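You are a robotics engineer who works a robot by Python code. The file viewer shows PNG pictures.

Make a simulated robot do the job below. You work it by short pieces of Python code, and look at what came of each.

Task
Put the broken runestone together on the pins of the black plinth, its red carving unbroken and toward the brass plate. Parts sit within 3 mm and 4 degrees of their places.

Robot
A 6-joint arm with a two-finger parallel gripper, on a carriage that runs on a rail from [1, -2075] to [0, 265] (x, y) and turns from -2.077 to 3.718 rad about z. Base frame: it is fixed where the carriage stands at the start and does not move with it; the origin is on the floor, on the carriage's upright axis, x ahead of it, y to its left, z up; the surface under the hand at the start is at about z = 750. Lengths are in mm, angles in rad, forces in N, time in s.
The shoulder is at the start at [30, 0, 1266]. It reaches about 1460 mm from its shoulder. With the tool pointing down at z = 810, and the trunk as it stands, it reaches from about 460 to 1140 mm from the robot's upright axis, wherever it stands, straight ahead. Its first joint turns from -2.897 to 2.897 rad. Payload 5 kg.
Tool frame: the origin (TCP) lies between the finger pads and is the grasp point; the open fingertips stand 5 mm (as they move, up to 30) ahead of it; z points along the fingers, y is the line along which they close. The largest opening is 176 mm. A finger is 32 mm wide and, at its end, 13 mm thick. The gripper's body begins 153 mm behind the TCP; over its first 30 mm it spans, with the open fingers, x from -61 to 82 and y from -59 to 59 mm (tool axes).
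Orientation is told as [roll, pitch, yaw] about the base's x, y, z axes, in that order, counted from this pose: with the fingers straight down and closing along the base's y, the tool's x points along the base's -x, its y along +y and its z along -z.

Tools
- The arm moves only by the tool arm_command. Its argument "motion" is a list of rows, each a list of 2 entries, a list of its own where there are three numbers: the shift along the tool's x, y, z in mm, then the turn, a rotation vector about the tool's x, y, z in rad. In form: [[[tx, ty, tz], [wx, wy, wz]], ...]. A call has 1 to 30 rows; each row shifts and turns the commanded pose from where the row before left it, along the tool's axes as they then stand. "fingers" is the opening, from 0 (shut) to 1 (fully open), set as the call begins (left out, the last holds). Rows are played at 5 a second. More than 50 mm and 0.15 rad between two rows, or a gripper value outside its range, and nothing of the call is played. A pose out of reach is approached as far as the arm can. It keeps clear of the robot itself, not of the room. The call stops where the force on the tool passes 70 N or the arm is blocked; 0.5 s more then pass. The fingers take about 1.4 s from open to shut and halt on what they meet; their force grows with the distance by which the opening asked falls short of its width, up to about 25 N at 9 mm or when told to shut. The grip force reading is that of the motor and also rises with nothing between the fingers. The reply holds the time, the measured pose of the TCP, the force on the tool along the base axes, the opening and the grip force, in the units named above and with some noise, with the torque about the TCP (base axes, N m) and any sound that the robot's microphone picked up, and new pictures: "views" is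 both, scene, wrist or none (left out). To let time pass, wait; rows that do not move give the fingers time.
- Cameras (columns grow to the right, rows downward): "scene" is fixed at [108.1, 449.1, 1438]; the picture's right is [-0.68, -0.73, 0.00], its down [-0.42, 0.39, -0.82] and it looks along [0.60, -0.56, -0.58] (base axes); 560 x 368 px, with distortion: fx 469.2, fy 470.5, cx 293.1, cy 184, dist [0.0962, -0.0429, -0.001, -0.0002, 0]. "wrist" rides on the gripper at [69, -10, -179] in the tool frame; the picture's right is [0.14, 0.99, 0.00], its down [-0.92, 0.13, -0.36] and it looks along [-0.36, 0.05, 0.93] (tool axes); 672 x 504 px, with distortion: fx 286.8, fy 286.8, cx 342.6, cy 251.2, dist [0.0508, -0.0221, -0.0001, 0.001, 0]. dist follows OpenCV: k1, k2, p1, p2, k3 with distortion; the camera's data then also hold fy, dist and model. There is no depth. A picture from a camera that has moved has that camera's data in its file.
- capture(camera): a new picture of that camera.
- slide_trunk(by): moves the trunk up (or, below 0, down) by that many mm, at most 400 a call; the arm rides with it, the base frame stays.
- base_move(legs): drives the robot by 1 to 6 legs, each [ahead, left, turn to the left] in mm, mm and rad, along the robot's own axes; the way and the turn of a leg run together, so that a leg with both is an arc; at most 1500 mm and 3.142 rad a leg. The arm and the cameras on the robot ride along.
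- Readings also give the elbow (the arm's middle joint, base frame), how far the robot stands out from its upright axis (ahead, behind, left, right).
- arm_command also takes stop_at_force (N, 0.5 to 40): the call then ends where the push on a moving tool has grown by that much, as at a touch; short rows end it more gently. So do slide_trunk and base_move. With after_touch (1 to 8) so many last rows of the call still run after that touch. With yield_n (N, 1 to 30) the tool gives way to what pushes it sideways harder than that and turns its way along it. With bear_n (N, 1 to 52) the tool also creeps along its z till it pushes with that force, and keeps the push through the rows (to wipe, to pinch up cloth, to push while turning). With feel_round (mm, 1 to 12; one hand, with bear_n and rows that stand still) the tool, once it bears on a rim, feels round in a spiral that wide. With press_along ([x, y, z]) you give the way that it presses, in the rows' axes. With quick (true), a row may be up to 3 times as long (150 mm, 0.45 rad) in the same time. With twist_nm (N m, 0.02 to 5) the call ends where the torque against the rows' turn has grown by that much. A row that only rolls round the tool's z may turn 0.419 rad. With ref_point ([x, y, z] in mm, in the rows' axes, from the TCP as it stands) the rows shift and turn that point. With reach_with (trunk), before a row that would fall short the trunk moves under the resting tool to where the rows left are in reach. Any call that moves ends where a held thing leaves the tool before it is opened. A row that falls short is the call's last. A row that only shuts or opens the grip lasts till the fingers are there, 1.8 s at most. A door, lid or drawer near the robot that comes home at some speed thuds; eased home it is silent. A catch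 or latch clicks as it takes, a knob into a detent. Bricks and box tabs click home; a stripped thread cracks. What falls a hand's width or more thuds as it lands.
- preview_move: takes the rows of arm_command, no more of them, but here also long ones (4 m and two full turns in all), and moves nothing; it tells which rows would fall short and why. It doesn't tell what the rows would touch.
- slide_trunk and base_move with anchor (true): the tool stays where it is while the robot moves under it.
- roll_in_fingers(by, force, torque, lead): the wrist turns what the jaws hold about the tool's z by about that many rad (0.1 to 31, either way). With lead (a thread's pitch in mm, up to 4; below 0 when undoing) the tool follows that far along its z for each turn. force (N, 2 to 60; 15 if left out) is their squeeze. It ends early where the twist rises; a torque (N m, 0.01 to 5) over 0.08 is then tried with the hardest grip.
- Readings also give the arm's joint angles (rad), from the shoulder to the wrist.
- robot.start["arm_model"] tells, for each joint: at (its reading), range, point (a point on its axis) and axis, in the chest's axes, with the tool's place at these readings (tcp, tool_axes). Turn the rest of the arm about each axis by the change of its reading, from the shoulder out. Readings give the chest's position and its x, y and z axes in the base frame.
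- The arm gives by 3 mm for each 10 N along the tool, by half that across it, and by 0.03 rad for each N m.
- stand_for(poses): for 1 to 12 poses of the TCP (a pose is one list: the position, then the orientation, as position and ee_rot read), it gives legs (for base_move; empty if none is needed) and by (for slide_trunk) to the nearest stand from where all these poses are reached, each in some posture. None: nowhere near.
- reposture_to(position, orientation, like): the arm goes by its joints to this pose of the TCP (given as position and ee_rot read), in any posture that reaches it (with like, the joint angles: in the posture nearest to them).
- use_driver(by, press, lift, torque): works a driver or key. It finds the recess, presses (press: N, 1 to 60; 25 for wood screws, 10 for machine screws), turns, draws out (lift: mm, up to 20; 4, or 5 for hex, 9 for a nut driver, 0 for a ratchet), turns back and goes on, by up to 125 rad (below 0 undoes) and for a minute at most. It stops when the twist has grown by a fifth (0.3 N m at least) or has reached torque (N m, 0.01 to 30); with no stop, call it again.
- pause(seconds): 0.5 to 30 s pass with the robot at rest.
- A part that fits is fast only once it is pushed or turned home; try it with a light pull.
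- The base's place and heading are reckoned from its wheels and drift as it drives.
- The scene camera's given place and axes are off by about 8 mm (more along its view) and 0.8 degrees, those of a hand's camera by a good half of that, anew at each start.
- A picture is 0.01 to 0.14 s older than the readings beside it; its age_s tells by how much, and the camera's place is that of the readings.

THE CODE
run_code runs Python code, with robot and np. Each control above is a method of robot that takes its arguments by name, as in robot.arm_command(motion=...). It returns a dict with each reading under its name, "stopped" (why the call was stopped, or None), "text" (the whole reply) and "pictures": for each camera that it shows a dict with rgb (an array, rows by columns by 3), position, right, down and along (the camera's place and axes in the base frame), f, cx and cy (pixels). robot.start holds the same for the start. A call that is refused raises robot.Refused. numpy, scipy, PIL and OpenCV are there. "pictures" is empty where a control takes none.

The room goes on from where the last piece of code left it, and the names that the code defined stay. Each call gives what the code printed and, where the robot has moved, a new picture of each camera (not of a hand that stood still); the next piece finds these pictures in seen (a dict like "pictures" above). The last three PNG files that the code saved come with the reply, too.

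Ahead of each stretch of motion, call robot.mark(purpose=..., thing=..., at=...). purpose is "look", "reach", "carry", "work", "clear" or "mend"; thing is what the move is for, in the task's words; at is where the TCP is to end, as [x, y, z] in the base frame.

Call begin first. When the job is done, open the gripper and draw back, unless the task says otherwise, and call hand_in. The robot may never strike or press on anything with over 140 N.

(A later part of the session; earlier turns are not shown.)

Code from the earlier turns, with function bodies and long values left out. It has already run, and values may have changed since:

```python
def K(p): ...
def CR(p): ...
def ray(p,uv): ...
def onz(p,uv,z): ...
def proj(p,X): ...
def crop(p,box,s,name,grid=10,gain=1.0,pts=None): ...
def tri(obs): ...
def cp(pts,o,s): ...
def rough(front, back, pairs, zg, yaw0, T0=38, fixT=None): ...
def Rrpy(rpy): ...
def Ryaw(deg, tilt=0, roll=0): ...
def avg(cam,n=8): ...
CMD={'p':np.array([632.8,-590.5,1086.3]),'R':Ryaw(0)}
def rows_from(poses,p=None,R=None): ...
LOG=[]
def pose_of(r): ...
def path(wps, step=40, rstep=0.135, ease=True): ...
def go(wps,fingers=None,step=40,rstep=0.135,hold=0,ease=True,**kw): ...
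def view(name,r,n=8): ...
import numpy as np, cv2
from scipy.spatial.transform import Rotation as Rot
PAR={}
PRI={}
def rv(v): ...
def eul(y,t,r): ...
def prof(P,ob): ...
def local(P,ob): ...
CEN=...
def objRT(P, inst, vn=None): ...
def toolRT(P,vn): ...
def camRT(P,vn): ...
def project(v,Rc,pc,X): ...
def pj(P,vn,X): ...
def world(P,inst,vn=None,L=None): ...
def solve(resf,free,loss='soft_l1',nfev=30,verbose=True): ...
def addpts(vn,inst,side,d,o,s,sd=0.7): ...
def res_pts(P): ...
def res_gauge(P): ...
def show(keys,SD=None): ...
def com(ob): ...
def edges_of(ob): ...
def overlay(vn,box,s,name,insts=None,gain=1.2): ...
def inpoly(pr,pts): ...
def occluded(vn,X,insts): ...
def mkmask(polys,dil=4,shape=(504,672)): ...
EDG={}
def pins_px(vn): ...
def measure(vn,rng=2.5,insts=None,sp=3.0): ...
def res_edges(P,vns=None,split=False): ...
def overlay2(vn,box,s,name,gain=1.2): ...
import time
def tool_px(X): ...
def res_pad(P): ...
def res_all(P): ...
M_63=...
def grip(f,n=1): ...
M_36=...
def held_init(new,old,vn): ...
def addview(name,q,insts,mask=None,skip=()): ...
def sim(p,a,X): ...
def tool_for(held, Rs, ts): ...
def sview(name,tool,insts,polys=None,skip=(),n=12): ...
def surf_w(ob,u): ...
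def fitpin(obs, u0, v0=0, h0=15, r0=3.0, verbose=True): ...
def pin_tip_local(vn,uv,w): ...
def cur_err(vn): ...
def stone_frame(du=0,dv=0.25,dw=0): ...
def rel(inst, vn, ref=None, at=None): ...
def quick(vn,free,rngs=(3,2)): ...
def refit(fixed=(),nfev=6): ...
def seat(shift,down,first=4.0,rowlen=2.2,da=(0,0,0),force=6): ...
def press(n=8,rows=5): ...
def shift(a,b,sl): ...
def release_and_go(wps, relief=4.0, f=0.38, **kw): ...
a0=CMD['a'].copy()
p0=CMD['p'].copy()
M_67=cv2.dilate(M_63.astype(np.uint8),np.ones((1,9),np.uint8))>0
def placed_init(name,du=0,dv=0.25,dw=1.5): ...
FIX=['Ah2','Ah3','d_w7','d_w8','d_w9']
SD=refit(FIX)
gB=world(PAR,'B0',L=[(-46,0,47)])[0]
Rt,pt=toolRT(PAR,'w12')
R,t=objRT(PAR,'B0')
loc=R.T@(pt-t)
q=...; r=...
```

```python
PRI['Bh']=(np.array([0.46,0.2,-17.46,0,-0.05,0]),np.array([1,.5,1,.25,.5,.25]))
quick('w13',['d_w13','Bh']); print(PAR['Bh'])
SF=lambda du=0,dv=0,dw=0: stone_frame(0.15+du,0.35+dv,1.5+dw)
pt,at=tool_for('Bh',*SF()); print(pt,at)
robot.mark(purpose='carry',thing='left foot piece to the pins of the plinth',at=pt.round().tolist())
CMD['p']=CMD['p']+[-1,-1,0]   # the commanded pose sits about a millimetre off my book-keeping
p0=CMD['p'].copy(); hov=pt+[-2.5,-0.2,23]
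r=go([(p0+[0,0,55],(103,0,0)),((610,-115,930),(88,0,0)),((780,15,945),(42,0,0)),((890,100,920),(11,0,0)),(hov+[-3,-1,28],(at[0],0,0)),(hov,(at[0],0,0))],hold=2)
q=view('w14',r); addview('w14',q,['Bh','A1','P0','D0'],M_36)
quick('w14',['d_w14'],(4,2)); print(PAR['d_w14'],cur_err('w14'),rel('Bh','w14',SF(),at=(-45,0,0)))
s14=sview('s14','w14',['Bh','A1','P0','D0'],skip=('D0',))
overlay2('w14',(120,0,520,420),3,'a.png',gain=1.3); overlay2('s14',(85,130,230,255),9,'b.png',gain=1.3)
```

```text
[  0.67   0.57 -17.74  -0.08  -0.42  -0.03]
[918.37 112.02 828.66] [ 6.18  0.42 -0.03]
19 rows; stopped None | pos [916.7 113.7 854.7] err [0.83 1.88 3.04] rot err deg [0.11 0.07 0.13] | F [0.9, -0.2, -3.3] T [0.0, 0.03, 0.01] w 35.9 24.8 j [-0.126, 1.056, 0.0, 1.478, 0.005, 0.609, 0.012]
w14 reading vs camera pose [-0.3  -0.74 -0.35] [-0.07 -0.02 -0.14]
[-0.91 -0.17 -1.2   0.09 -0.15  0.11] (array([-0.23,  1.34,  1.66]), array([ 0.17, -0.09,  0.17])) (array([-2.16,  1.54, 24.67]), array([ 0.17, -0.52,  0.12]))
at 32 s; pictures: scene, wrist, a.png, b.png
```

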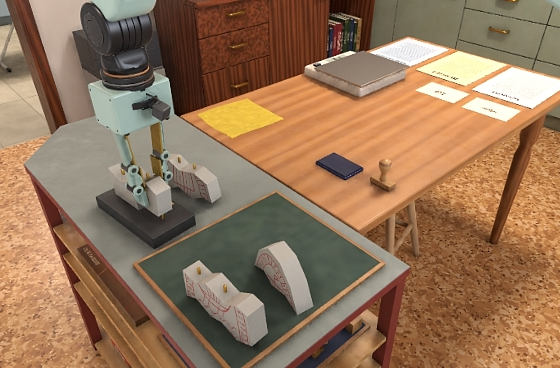

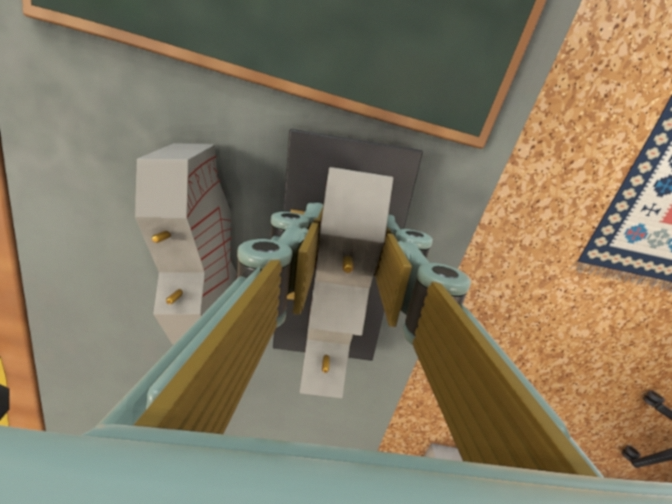

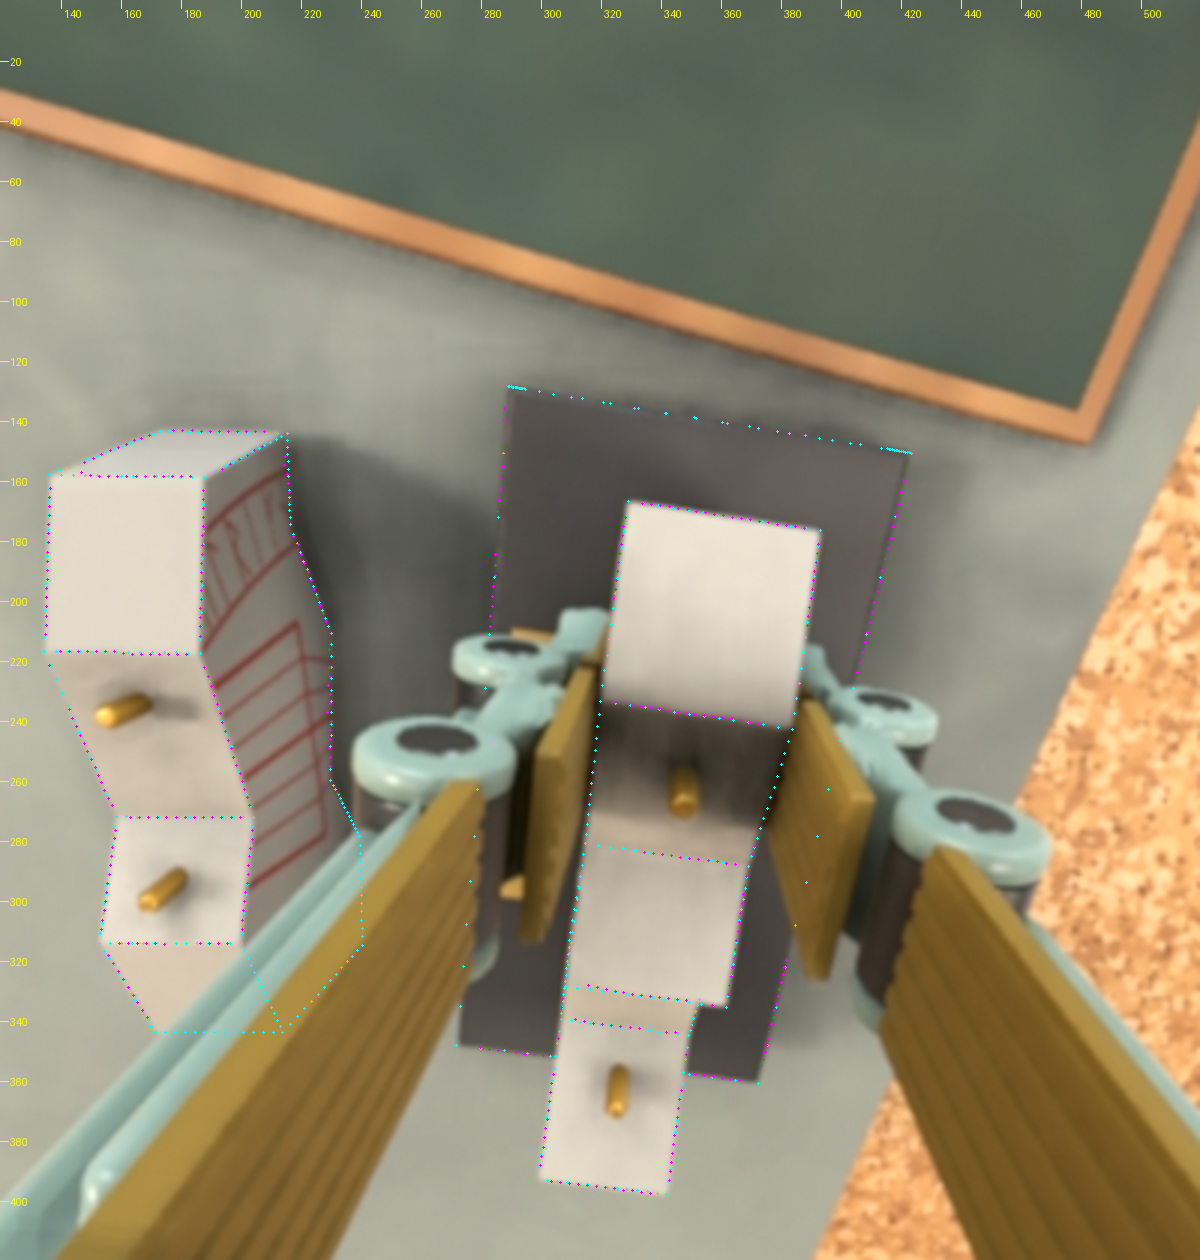

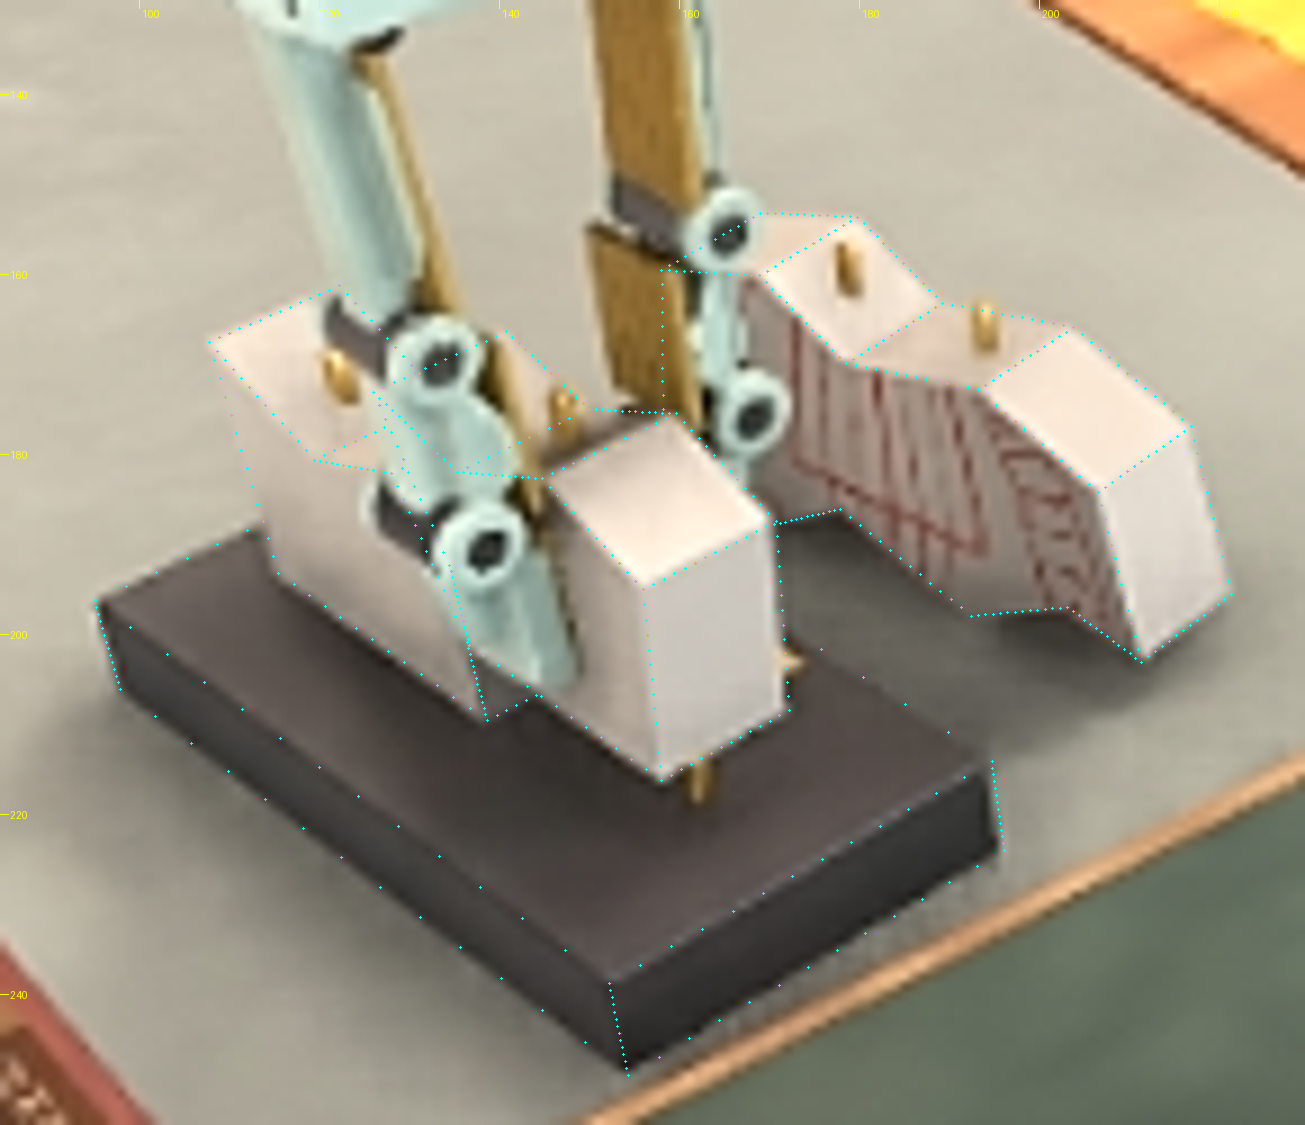

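```python
SD=refit(FIX); show(['mount','A1','Bh','P0','d_w14'],SD)
o,an=rel('Bh','w14',SF(),at=(-45,0,0)); print(o,an,rel('A1',None,SF(),at=(45,0,0)))
r=seat((-o[0]-0.2,-o[1]),o[2]+3.5,first=7,rowlen=2.4,da=(-an[0],0.2,0))
q=view('w15',r); addview('w15',q,['Bh','A1','P0','D0'],M_36)
quick('w15',['d_w15']); print(PAR['d_w15'],rel('Bh','w15',SF(),at=(-45,0,0))); EDG.pop('w15')
s15=sview('s15','w15',['Bh','A1','P0','D0'],skip=('D0',))
overlay2('s15',(85,130,230,255),9,'b.png',gain=1.3)
```

```text
cost 410.0 n 4682
mount [-6.85 -1.36  3.48  0.37 -0.3  -0.53] ('+-', array([0.28, 0.24, 0.78, 0.05, 0.05, 0.05]))
A1 [1008.54  122.52  811.2     6.22    0.02    0.  ] ('+-', array([0.38, 0.27, 0.86, 0.12, 0.05, 0.05]))
Bh [  0.32   0.48 -17.41  -0.01  -0.22  -0.  ] ('+-', array([0.35, 0.19, 0.76, 0.07, 0.17, 0.21]))
P0 [963.6  116.98 779.43   6.09   0.     0.01] ('+-', array([0.3 , 0.27, 0.83, 0.06, 0.02, 0.02]))
d_w14 [-0.82 -0.15 -0.87  0.06 -0.12  0.08] ('+-', array([0.23, 0.22, 0.23, 0.07, 0.07, 0.06]))
[-2.65  1.54 25.32] [ 0.22 -0.3   0.11] (array([0.11, 0.39, 0.27]), array([ 0.13,  0.02, -0.01]))
time_s: 34.7
position: [917.8, 110.8, 829.6]
ee_rot: [0.004, 0.002, 0.101]
wrist_force: [-0.2, 0.2, -3.0]
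ft_torque: [-0.06, 0.02, 0.0]
gripper_width: 35.9
gripper_force: 24.5
joint angles: [-0.124, 1.087, 0.0, 1.463, 0.009, 0.593, 0.014]
elbow: [621.0, 74.2, 1529.3]
joints allow a turn about the tool's z of: [2.967, -2.967]
trunk travel left (down, up): [-233.0, 117.0]
robot x, y, heading: [0.2, 1.2, 0.003]
stands out: [981.0, 247.0, 495.0, 2305.0]
chest position: [1.4, -0.1, 1266.2]
chest axes: [[1.0, -0.0001, -0.0001], [0.0001, 1.0, 0.0], [0.0001, 0.0, 1.0]]
stopped in row 12: the force on the tool changed by as much as was asked; the commanded pose now lies on the row's line, as far along as the tool got
nominal end [918.47 110.55 822.84]
w15 reading vs camera pose [-0.43 -0.23 -0.29] [-0.06  0.06 -0.11]
[ 0.29  0.57 -0.54 -0.03 -0.11  0.09] (array([-0.81, -0.58,  0.57]), array([-0.27, -0.18,  0.15]))
at 35 s; pictures: scene, wrist, b.png
```

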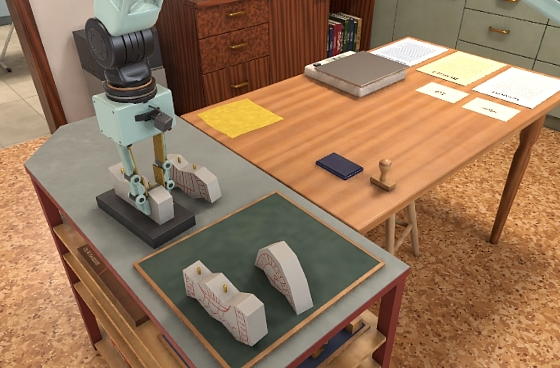

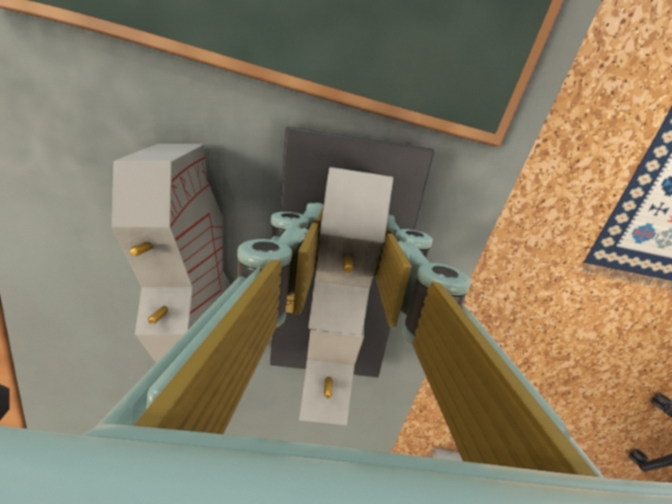

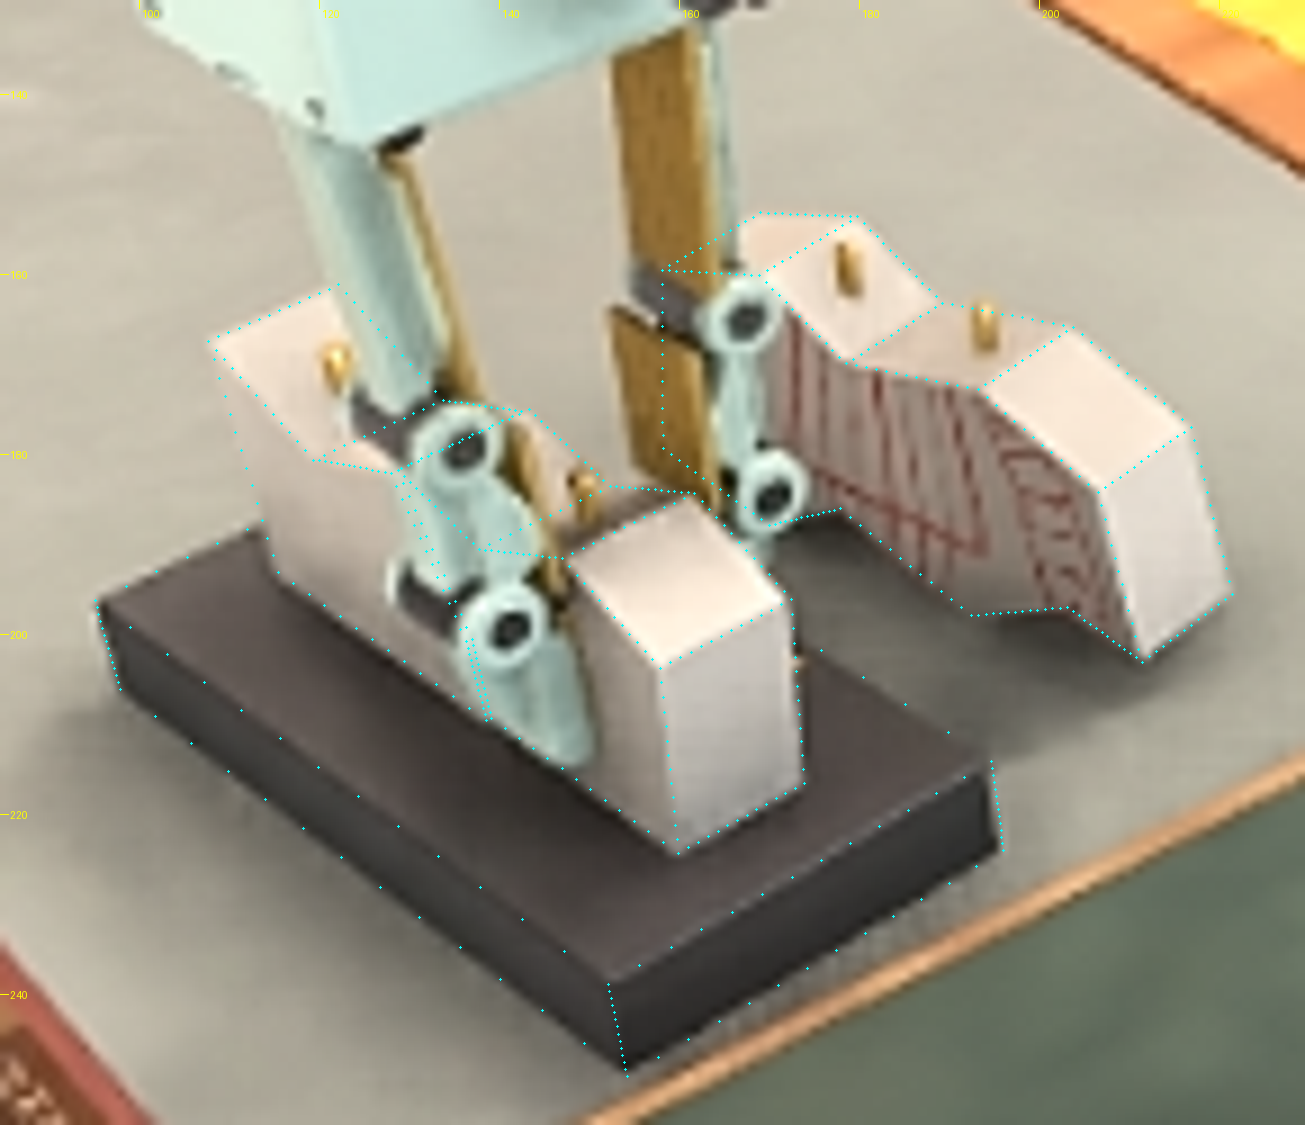

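```python
robot.mark(purpose='work',thing='left foot piece, pressed home on the pins',at=[918,111,829])
r=robot.arm_command(motion=[[[-0.5,0.7,0],[0,0,0]]]+[[[0,0,0],[0,0,0]]]*3,bear_n=11); print(r['text'])
q=view('w16',r); addview('w16',q,['Bh','A1','P0','D0'],M_36)
quick('w16',['d_w16']); o,an=rel('Bh','w16',SF(),at=(-45,0,0)); print(o,an); EDG.pop('w16')
FIX+=['d_w15','d_w16']
if o[2]<1.5:
    Rs,_=SF(); CMD['p']=np.r_[(CMD['p']+Rs@[.5,.7,0])[:2],r['position'][2]-6.0]
    robot.mark(purpose='clear',thing='left foot piece',at=[918,111,895])
    r=release_and_go([(CMD['p']+[0,0,75],CMD['a'].copy())],relief=5,step=36)
    placed_init('B1',-0.3); PRI['B1'][1][4:]=0.05
    q=view('w17',r); addview('w17',q,['A1','B1','P0','D0'],M_67)
    s17=sview('s17','w17',['A1','B1','P0','D0'],skip=('D0',))
    quick('w17',['d_w17','B1']); print(rel('A1',None,SF(),at=(45,0,0)),rel('B1',None,SF(),at=(-45,0,0)))
    overlay2('w17',(120,60,520,420),3,'a.png',gain=1.3); overlay2('s17',(85,130,230,255),9,'b.png',gain=1.3)
```

```text
time_s: 35.7
position: [917.9, 110.9, 829.5]
ee_rot: [0.0, 0.002, 0.101]
wrist_force: [-2.7, 0.5, 9.0]
mean force: [-2.32, 0.61, 8.72]
ft_torque: [-0.04, 0.08, 0.0]
gripper_width: 35.9
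gripper_force: 24.9
joint angles: [-0.124, 1.089, 0.0, 1.461, 0.003, 0.595, 0.021]
elbow: [624.8, 76.6, 1527.2]
joints allow a turn about the tool's z of: [2.967, -2.967]
trunk travel left (down, up): [-233.0, 117.0]
robot x, y, heading: [0.2, 1.2, 0.003]
stands out: [981.0, 247.0, 495.0, 2305.0]
chest position: [-0.6, -0.8, 1267.2]
chest axes: [[1.0, 0.0, 0.0004], [0.0, 1.0, 0.0], [-0.0004, 0.0, 1.0]]
w16 reading vs camera pose [-0.02  0.23 -1.14] [ 0.07  0.02 -0.06]
[-0.71 -0.69  0.43] [-0.26 -0.21 -0.04]
7 rows; stopped None | pos [919.2 113.5 898.7] err [0.31 2.2  0.2 ] rot err deg [ 0.01 -0.08 -0.17] | F [0.0, 1.3, -0.9] w 66.7 j [-0.126, 1.007, 0.0, 1.473, 0.003, 0.665, 0.023]
w17 reading vs camera pose [0.09 0.01 0.03] [0.03 0.04 0.03]
(array([0.11, 0.39, 0.27]), array([ 0.13,  0.02, -0.01])) (array([-0.96, -0.88,  1.7 ]), array([-0.27,  0.  , -0.01]))
at 37 s; pictures: scene, wrist, a.png, b.png
```

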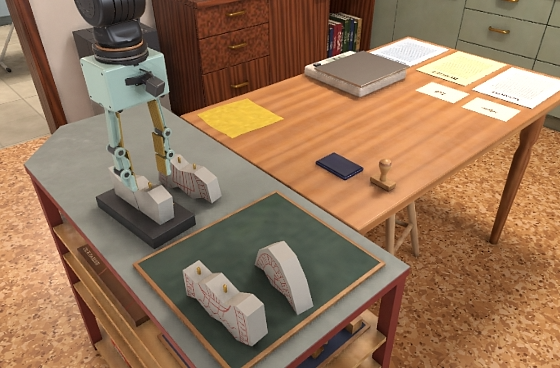

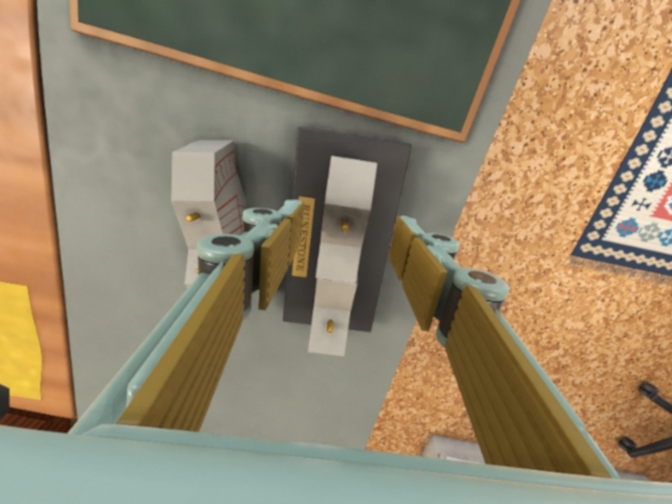

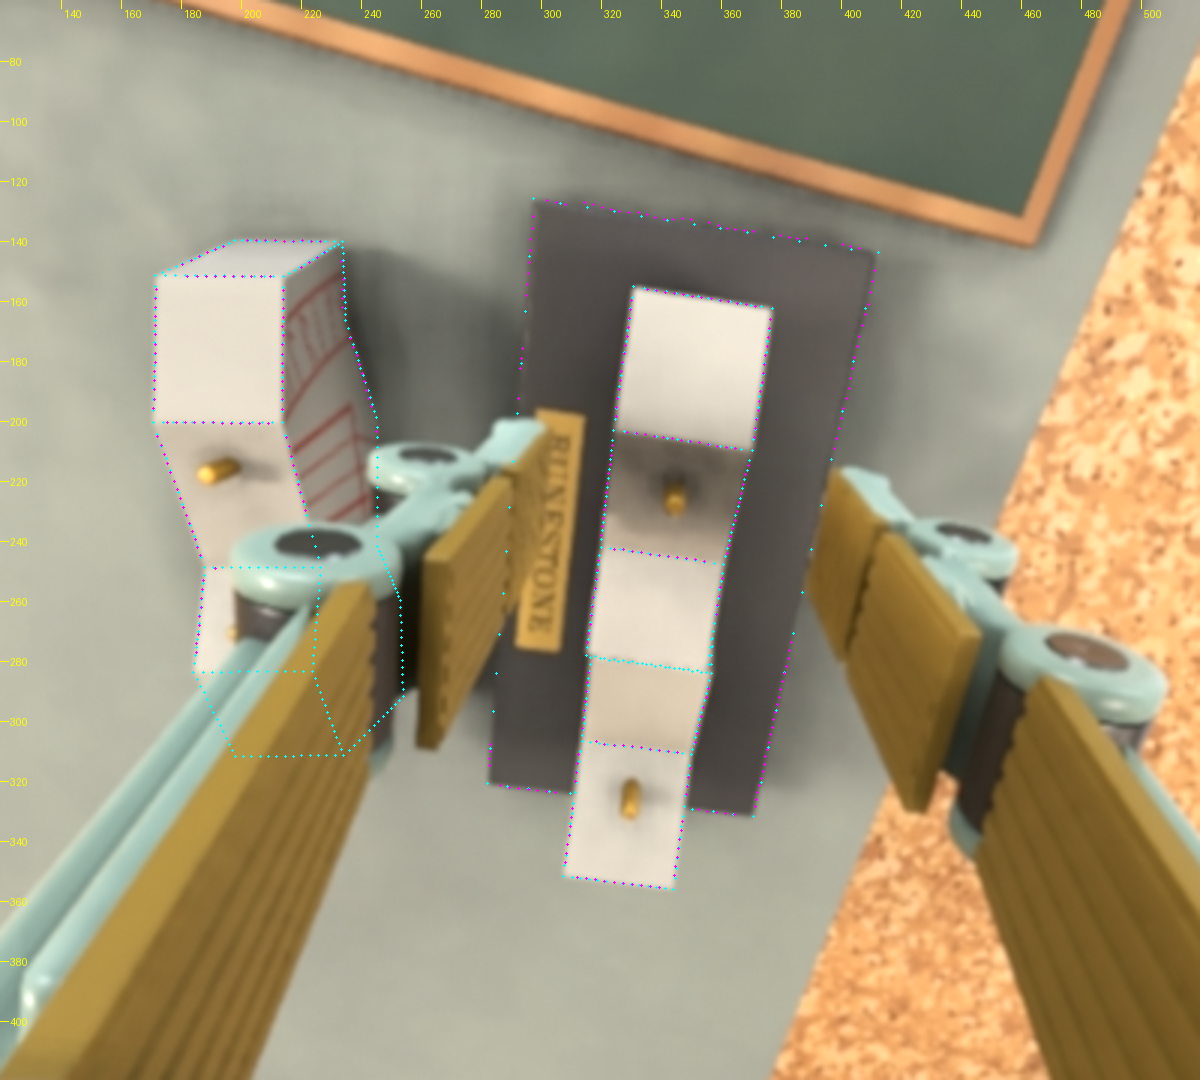

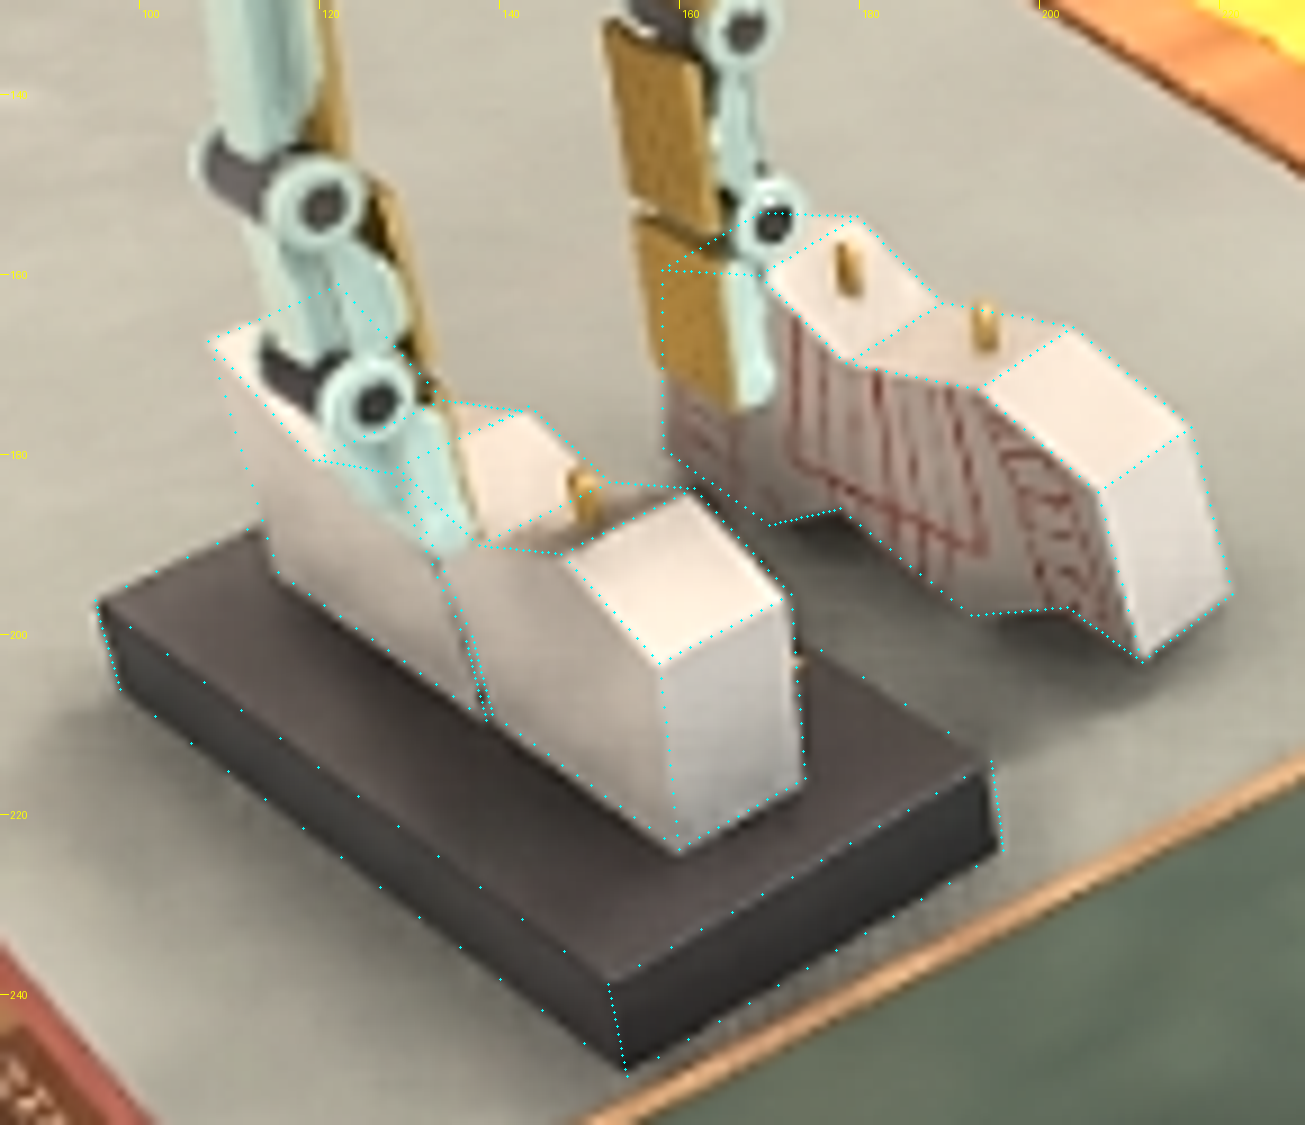

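```python
CMD['p']=CMD['p']+[0.3,1.5,0]
gC=world(PAR,'C0',L=[(4.7,0,105)])[0]; yC=PAR['C0'][3]; print(gC,yC,com('C'))
wps=[((860,122,925),(30,0,0)),((680,150,925),(140,0,0)),((gC[0],gC[1],892),(yC,0,0))]
ps=path(wps); print(len(ps),robot.preview_move(motion=rows_from([(p,Ryaw(*a)) for p,a in ps]+[(gC,Ryaw(yC))]))['text'])
```

```text
[597.76 155.68 809.64] 184.15332303946346 (array([ 4.9,  0. , 94. ]), np.float64(11469.91408890974))
24 every row is in reach
at 37 s; pictures: scene, wrist
```

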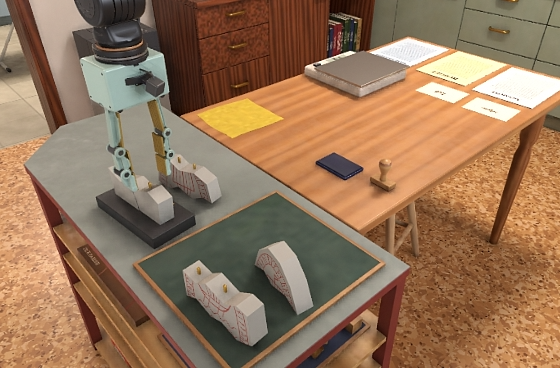

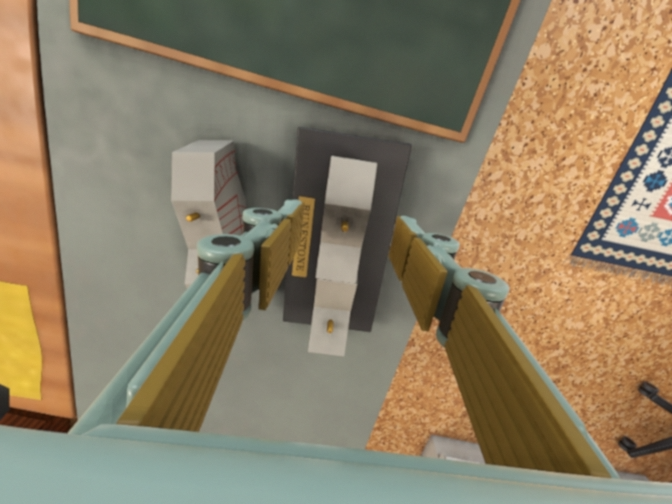

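```python
robot.mark(purpose='reach',thing='ship piece of the runestone',at=gC.round().tolist())
r=go(wps,hold=1)
q=view('w18',r); addview('w18',q,['C0','E0'],M_67)
quick('w18',['d_w18'],(4,2)); print(PAR['d_w18'],cur_err('w18'))
s18=sview('s18','w18',['A1','B1','P0','D0','C0','E0'])
overlay2('w18',(0,0,672,504),2,'a.png',gain=1.3); overlay2('s18',(85,130,330,355),5,'b.png',gain=1.3)
```

```text
25 rows; stopped None | pos [597.  156.  892.1] err [-0.76  0.32  0.1 ] rot err deg [-0.11 -0.12  0.12] | F [-1.0, 0.0, 0.7] T [0.0, 0.0, 0.03] w 66.7 0.1 j [-0.269, 0.794, 0.0, 2.246, -0.012, 0.101, -2.936]
w18 reading vs camera pose [-0.49  0.77  1.98] [ 0.16  0.03 -0.02]
[-0.33 -0.08 -0.32 -0.35  0.14 -0.02] (array([-1.33,  0.62,  0.77]), array([-0.38,  0.03,  0.09]))
at 43 s; pictures: scene, wrist, a.png, b.png
```

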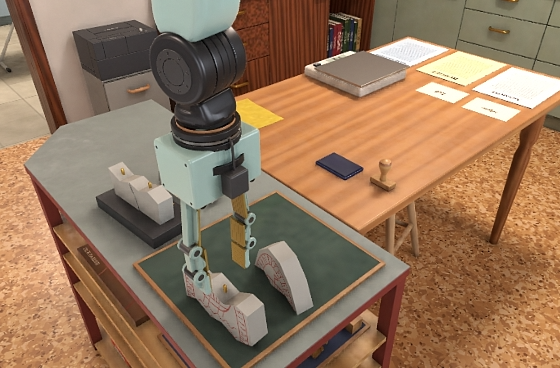

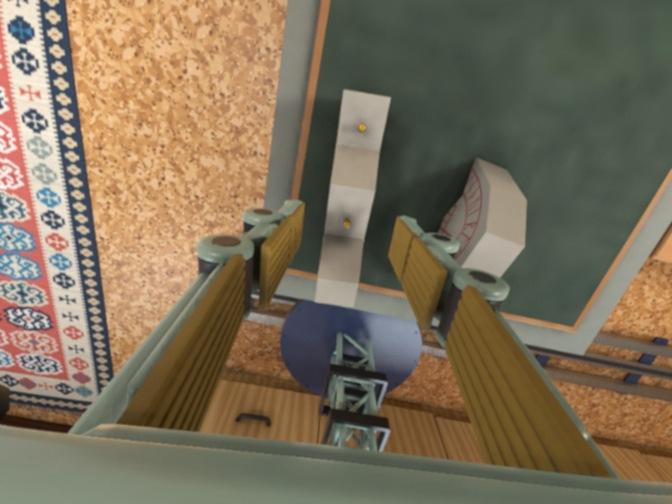

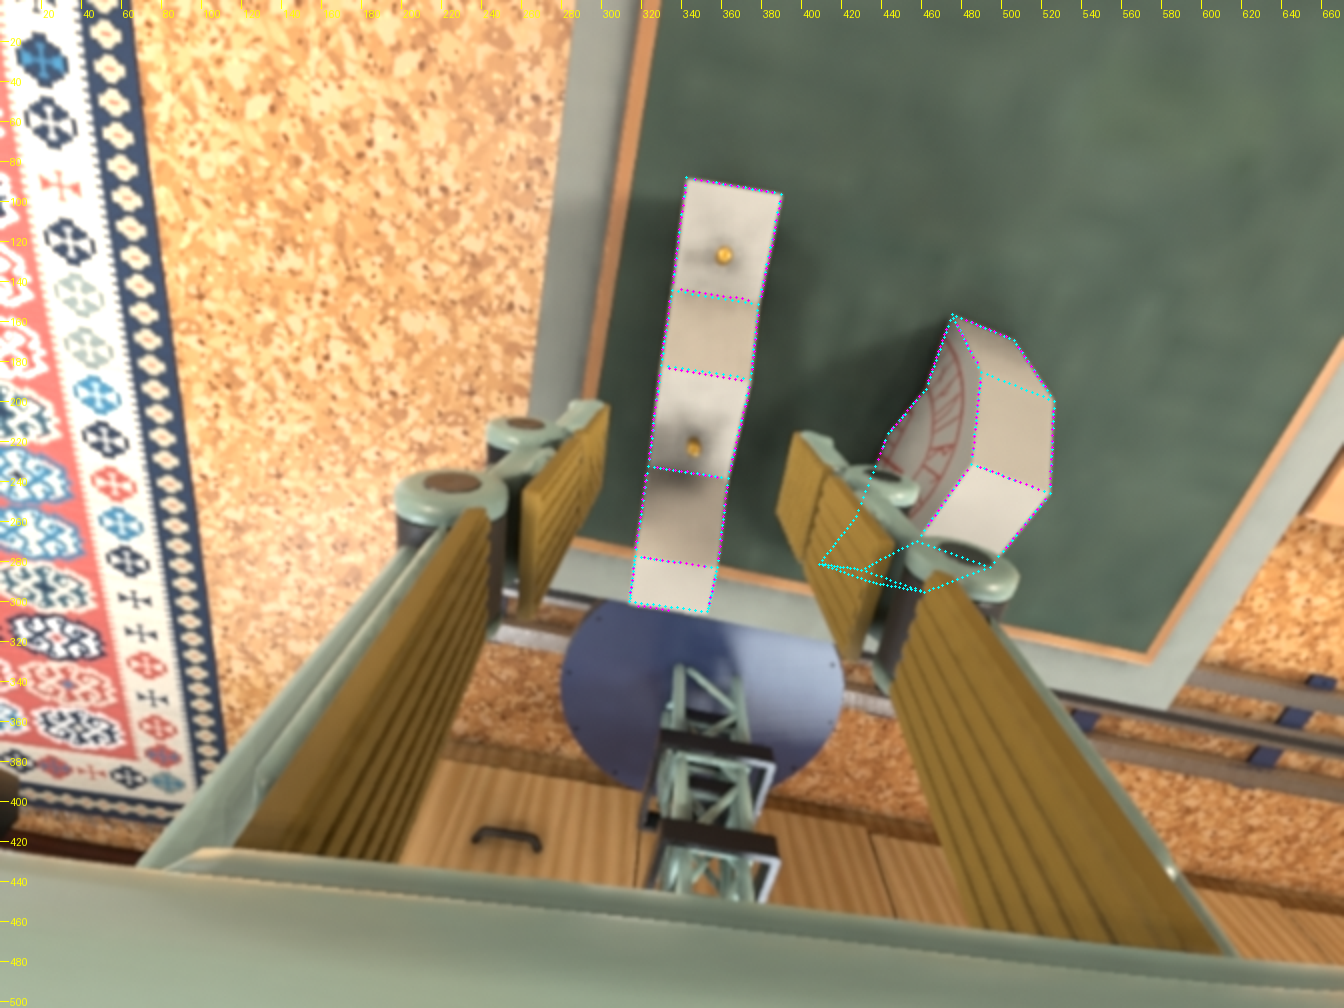

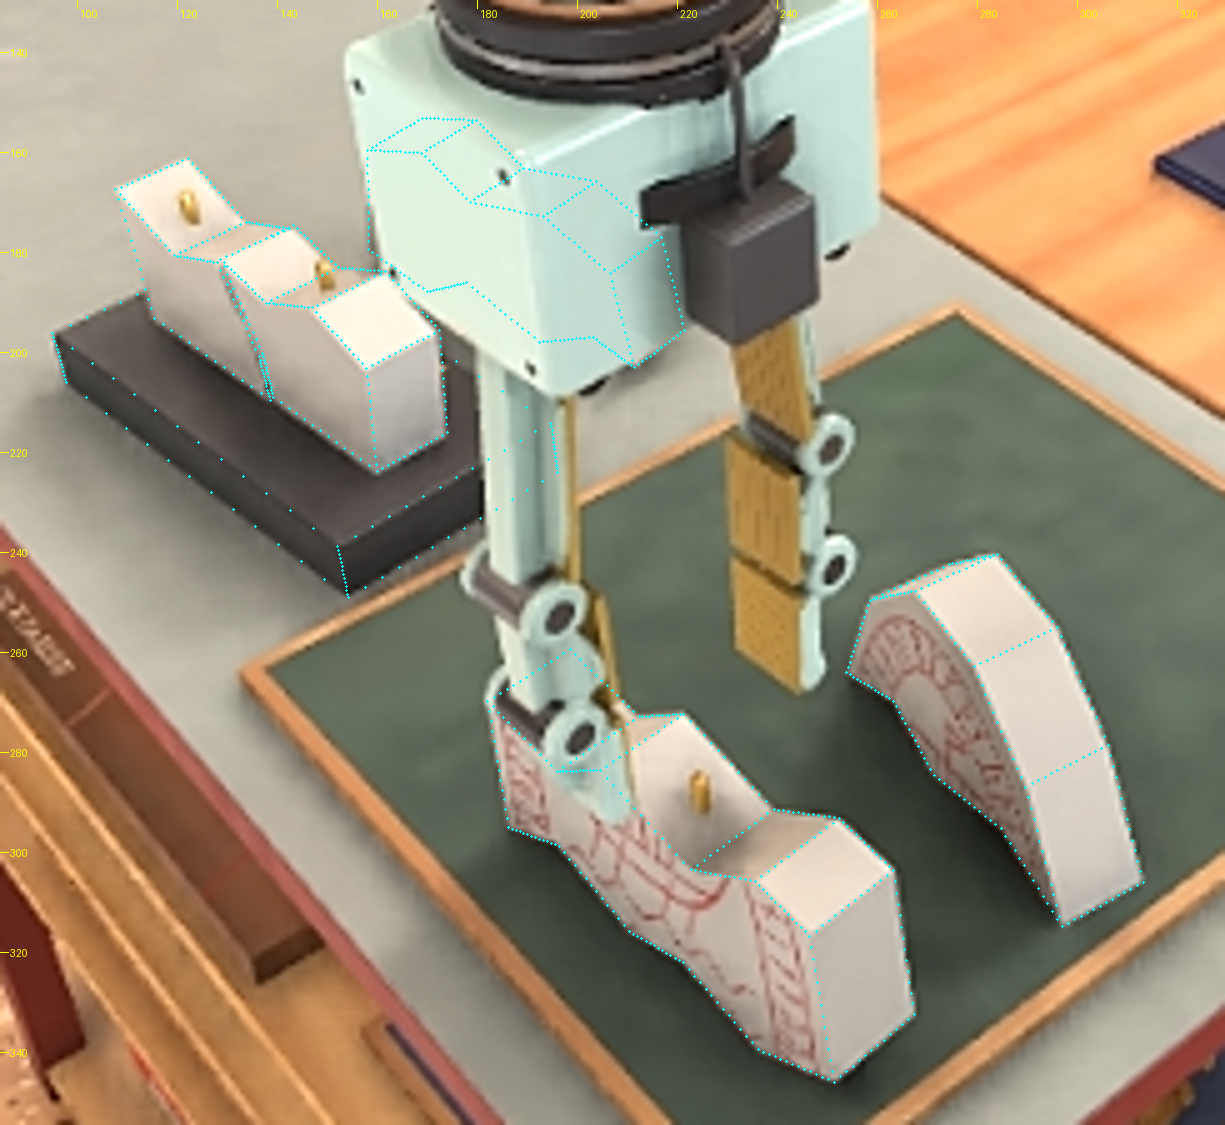

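```python
def vz(P,inst,k): 
    R,t=objRT(P,inst); return (R@np.array([P[k][0],0,P[k][1]])+t)[2]
def res_rest(P):
    cart=vz(P,'A0','bm'); tray=vz(P,'B0','bm')
    return np.array([vz(P,'C0','p0')-vz(P,'C0','p4'),vz(P,'D0','q1')-vz(P,'D0','q3'),vz(P,'E0','r0')-vz(P,'E0','r4'),
        (vz(P,'C0','p0')-tray)/2,(vz(P,'E0','r0')-tray)/2,(vz(P,'D0','q1')-cart)/2,vz(P,'A1','bm')-vz(P,'B1','bm')])/0.2
def res_all(P): return np.r_[res_edges(P),res_pts(P)*.4,res_gauge(P),res_pad(P),res_rest(P)]
print(res_rest(PAR)*.2)
s18['mask']=mkmask([[(153,130),(262,130),(262,180),(256,270),(228,270),(228,215),(200,215),(214,296),(200,296),(176,245),(179,198),(158,182)]],1,(368,560)); s18['skip']=('D0','C0','E0','P0')
measure('s18',1.5); measure('w17',2)
t=time.time(); SD=refit(FIX); print(time.time()-t); show(['mount','scene','A1','B1','C0','D0','E0','P0','d_w18'],SD); print(res_rest(PAR)*.2)
print(rel('A1',None,SF(),at=(45,0,0)),rel('B1',None,SF(),at=(-45,0,0)))
gC=world(PAR,'C0',L=[(4.9,0,105)])[0]; e,er=cur_err('w18'); print(gC,e,er,PAR['C0'][3])
r=go([(gC-[e[0],e[1],0],(PAR['C0'][3]-0.1,0,0))],step=24,hold=1)
q=view('w19',r); addview('w19',q,['C0','E0'],M_67)
quick('w19',['d_w19'],(4,2)); Rt,pt=toolRT(PAR,'w19'); R,t=objRT(PAR,'C0'); loc=R.T@(pt-t); print('TCP in piece',loc,cur_err('w19'))
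if abs(loc[1])<2.5 and r['stopped'] is None:
    r=grip(0.0); q=view('w20',r); addview('w20',q,['Ch','E0'],M_36); held_init('Ch','C0','w19')
    quick('w20',['d_w20','Ch']); print(PAR['Ch'],PAR['d_w20'])
    overlay2('w20',(200,0,600,440),3,'a.png',gain=1.3)
```

```text
[-0.48  0.29  0.32 -0.79 -0.38  0.03 -1.41]
cost 479.8 n 5432
27.86431384086609
mount [-6.98 -1.34  3.47  0.36 -0.32 -0.5 ] ('+-', array([0.24, 0.2 , 0.75, 0.04, 0.05, 0.04]))
scene [ 6.15 -4.03 -2.58 -0.46  0.26  0.73] ('+-', array([0.82, 1.07, 1.34, 0.07, 0.05, 0.05]))
A1 [1008.58  122.48  811.41    6.14    0.03    0.01] ('+-', array([0.34, 0.23, 0.79, 0.1 , 0.05, 0.05]))
B1 [918.49 111.78 811.72   5.73   0.01   0.01] ('+-', array([0.34, 0.22, 0.78, 0.11, 0.05, 0.05]))
C0 [602.21 155.9  799.83 184.07  -3.22   0.02] ('+-', array([0.41, 0.28, 0.8 , 0.08, 0.14, 0.05]))
D0 [975.8   -7.67 798.45 194.49   3.32   0.  ] ('+-', array([0.5 , 0.23, 0.89, 0.06, 0.27, 0.04]))
E0 [590.07  30.57 808.29 172.07  -1.67  -0.04] ('+-', array([0.73, 0.27, 0.92, 0.09, 0.28, 0.04]))
P0 [963.74 116.97 779.65   6.01  -0.     0.01] ('+-', array([0.25, 0.22, 0.78, 0.06, 0.02, 0.02]))
d_w18 [-0.38 -0.33 -0.44 -0.25  0.03  0.01] ('+-', array([0.33, 0.33, 0.3 , 0.08, 0.09, 0.07]))
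[-0.07  0.02 -0.01 -0.26 -0.16  0.05 -0.27]
(array([0.01, 0.44, 0.26]), array([0.13, 0.03, 0.  ])) (array([-0.7 , -0.77,  0.56]), array([-0.28,  0.01,  0.  ]))
[597.89 155.6  810.09] [-1.39  0.37  0.65] [-0.28 -0.08  0.12] 184.0653750148396
6 rows; stopped None | pos [598.5 153.8 809.8] err [-0.77 -1.43 -0.29] rot err deg [ 0.   -0.06  0.31] | F [0.1, -0.3, -0.3] T [0.03, -0.01, 0.0] w 66.7 0.2 j [-0.265, 0.939, 0.0, 2.217, -0.037, -0.012, -2.913]
w19 reading vs camera pose [0.5  0.74 0.57] [ 0.05  0.04 -0.24]
TCP in piece [  4.63   0.58 104.68] (array([-1.09, -0.19, -0.34]), array([-0.08,  0.03,  0.23]))
stopped None pos [598.4 153.9 809.8] err [-0.87 -1.33 -0.29] rot err [ 0.   -0.06  0.31] F [-0.9, -0.8, 0.6] T [-0.1, 0.02, 0.02] w 36.0 25.0
w20 reading vs camera pose [0.48 0.82 0.64] [ 0.04  0.02 -0.24]
Ch from the rest pose [-4.09 -0.58 -9.92] -0.1261129119209399 -3.1809182729240177 -0.06569317308000873
[ -4.13   0.36 -10.1   -0.09  -3.27  -0.1 ] [-0.5   0.68 -0.57 -0.24  0.11  0.05]
at 46 s; pictures: scene, wrist, a.png
```

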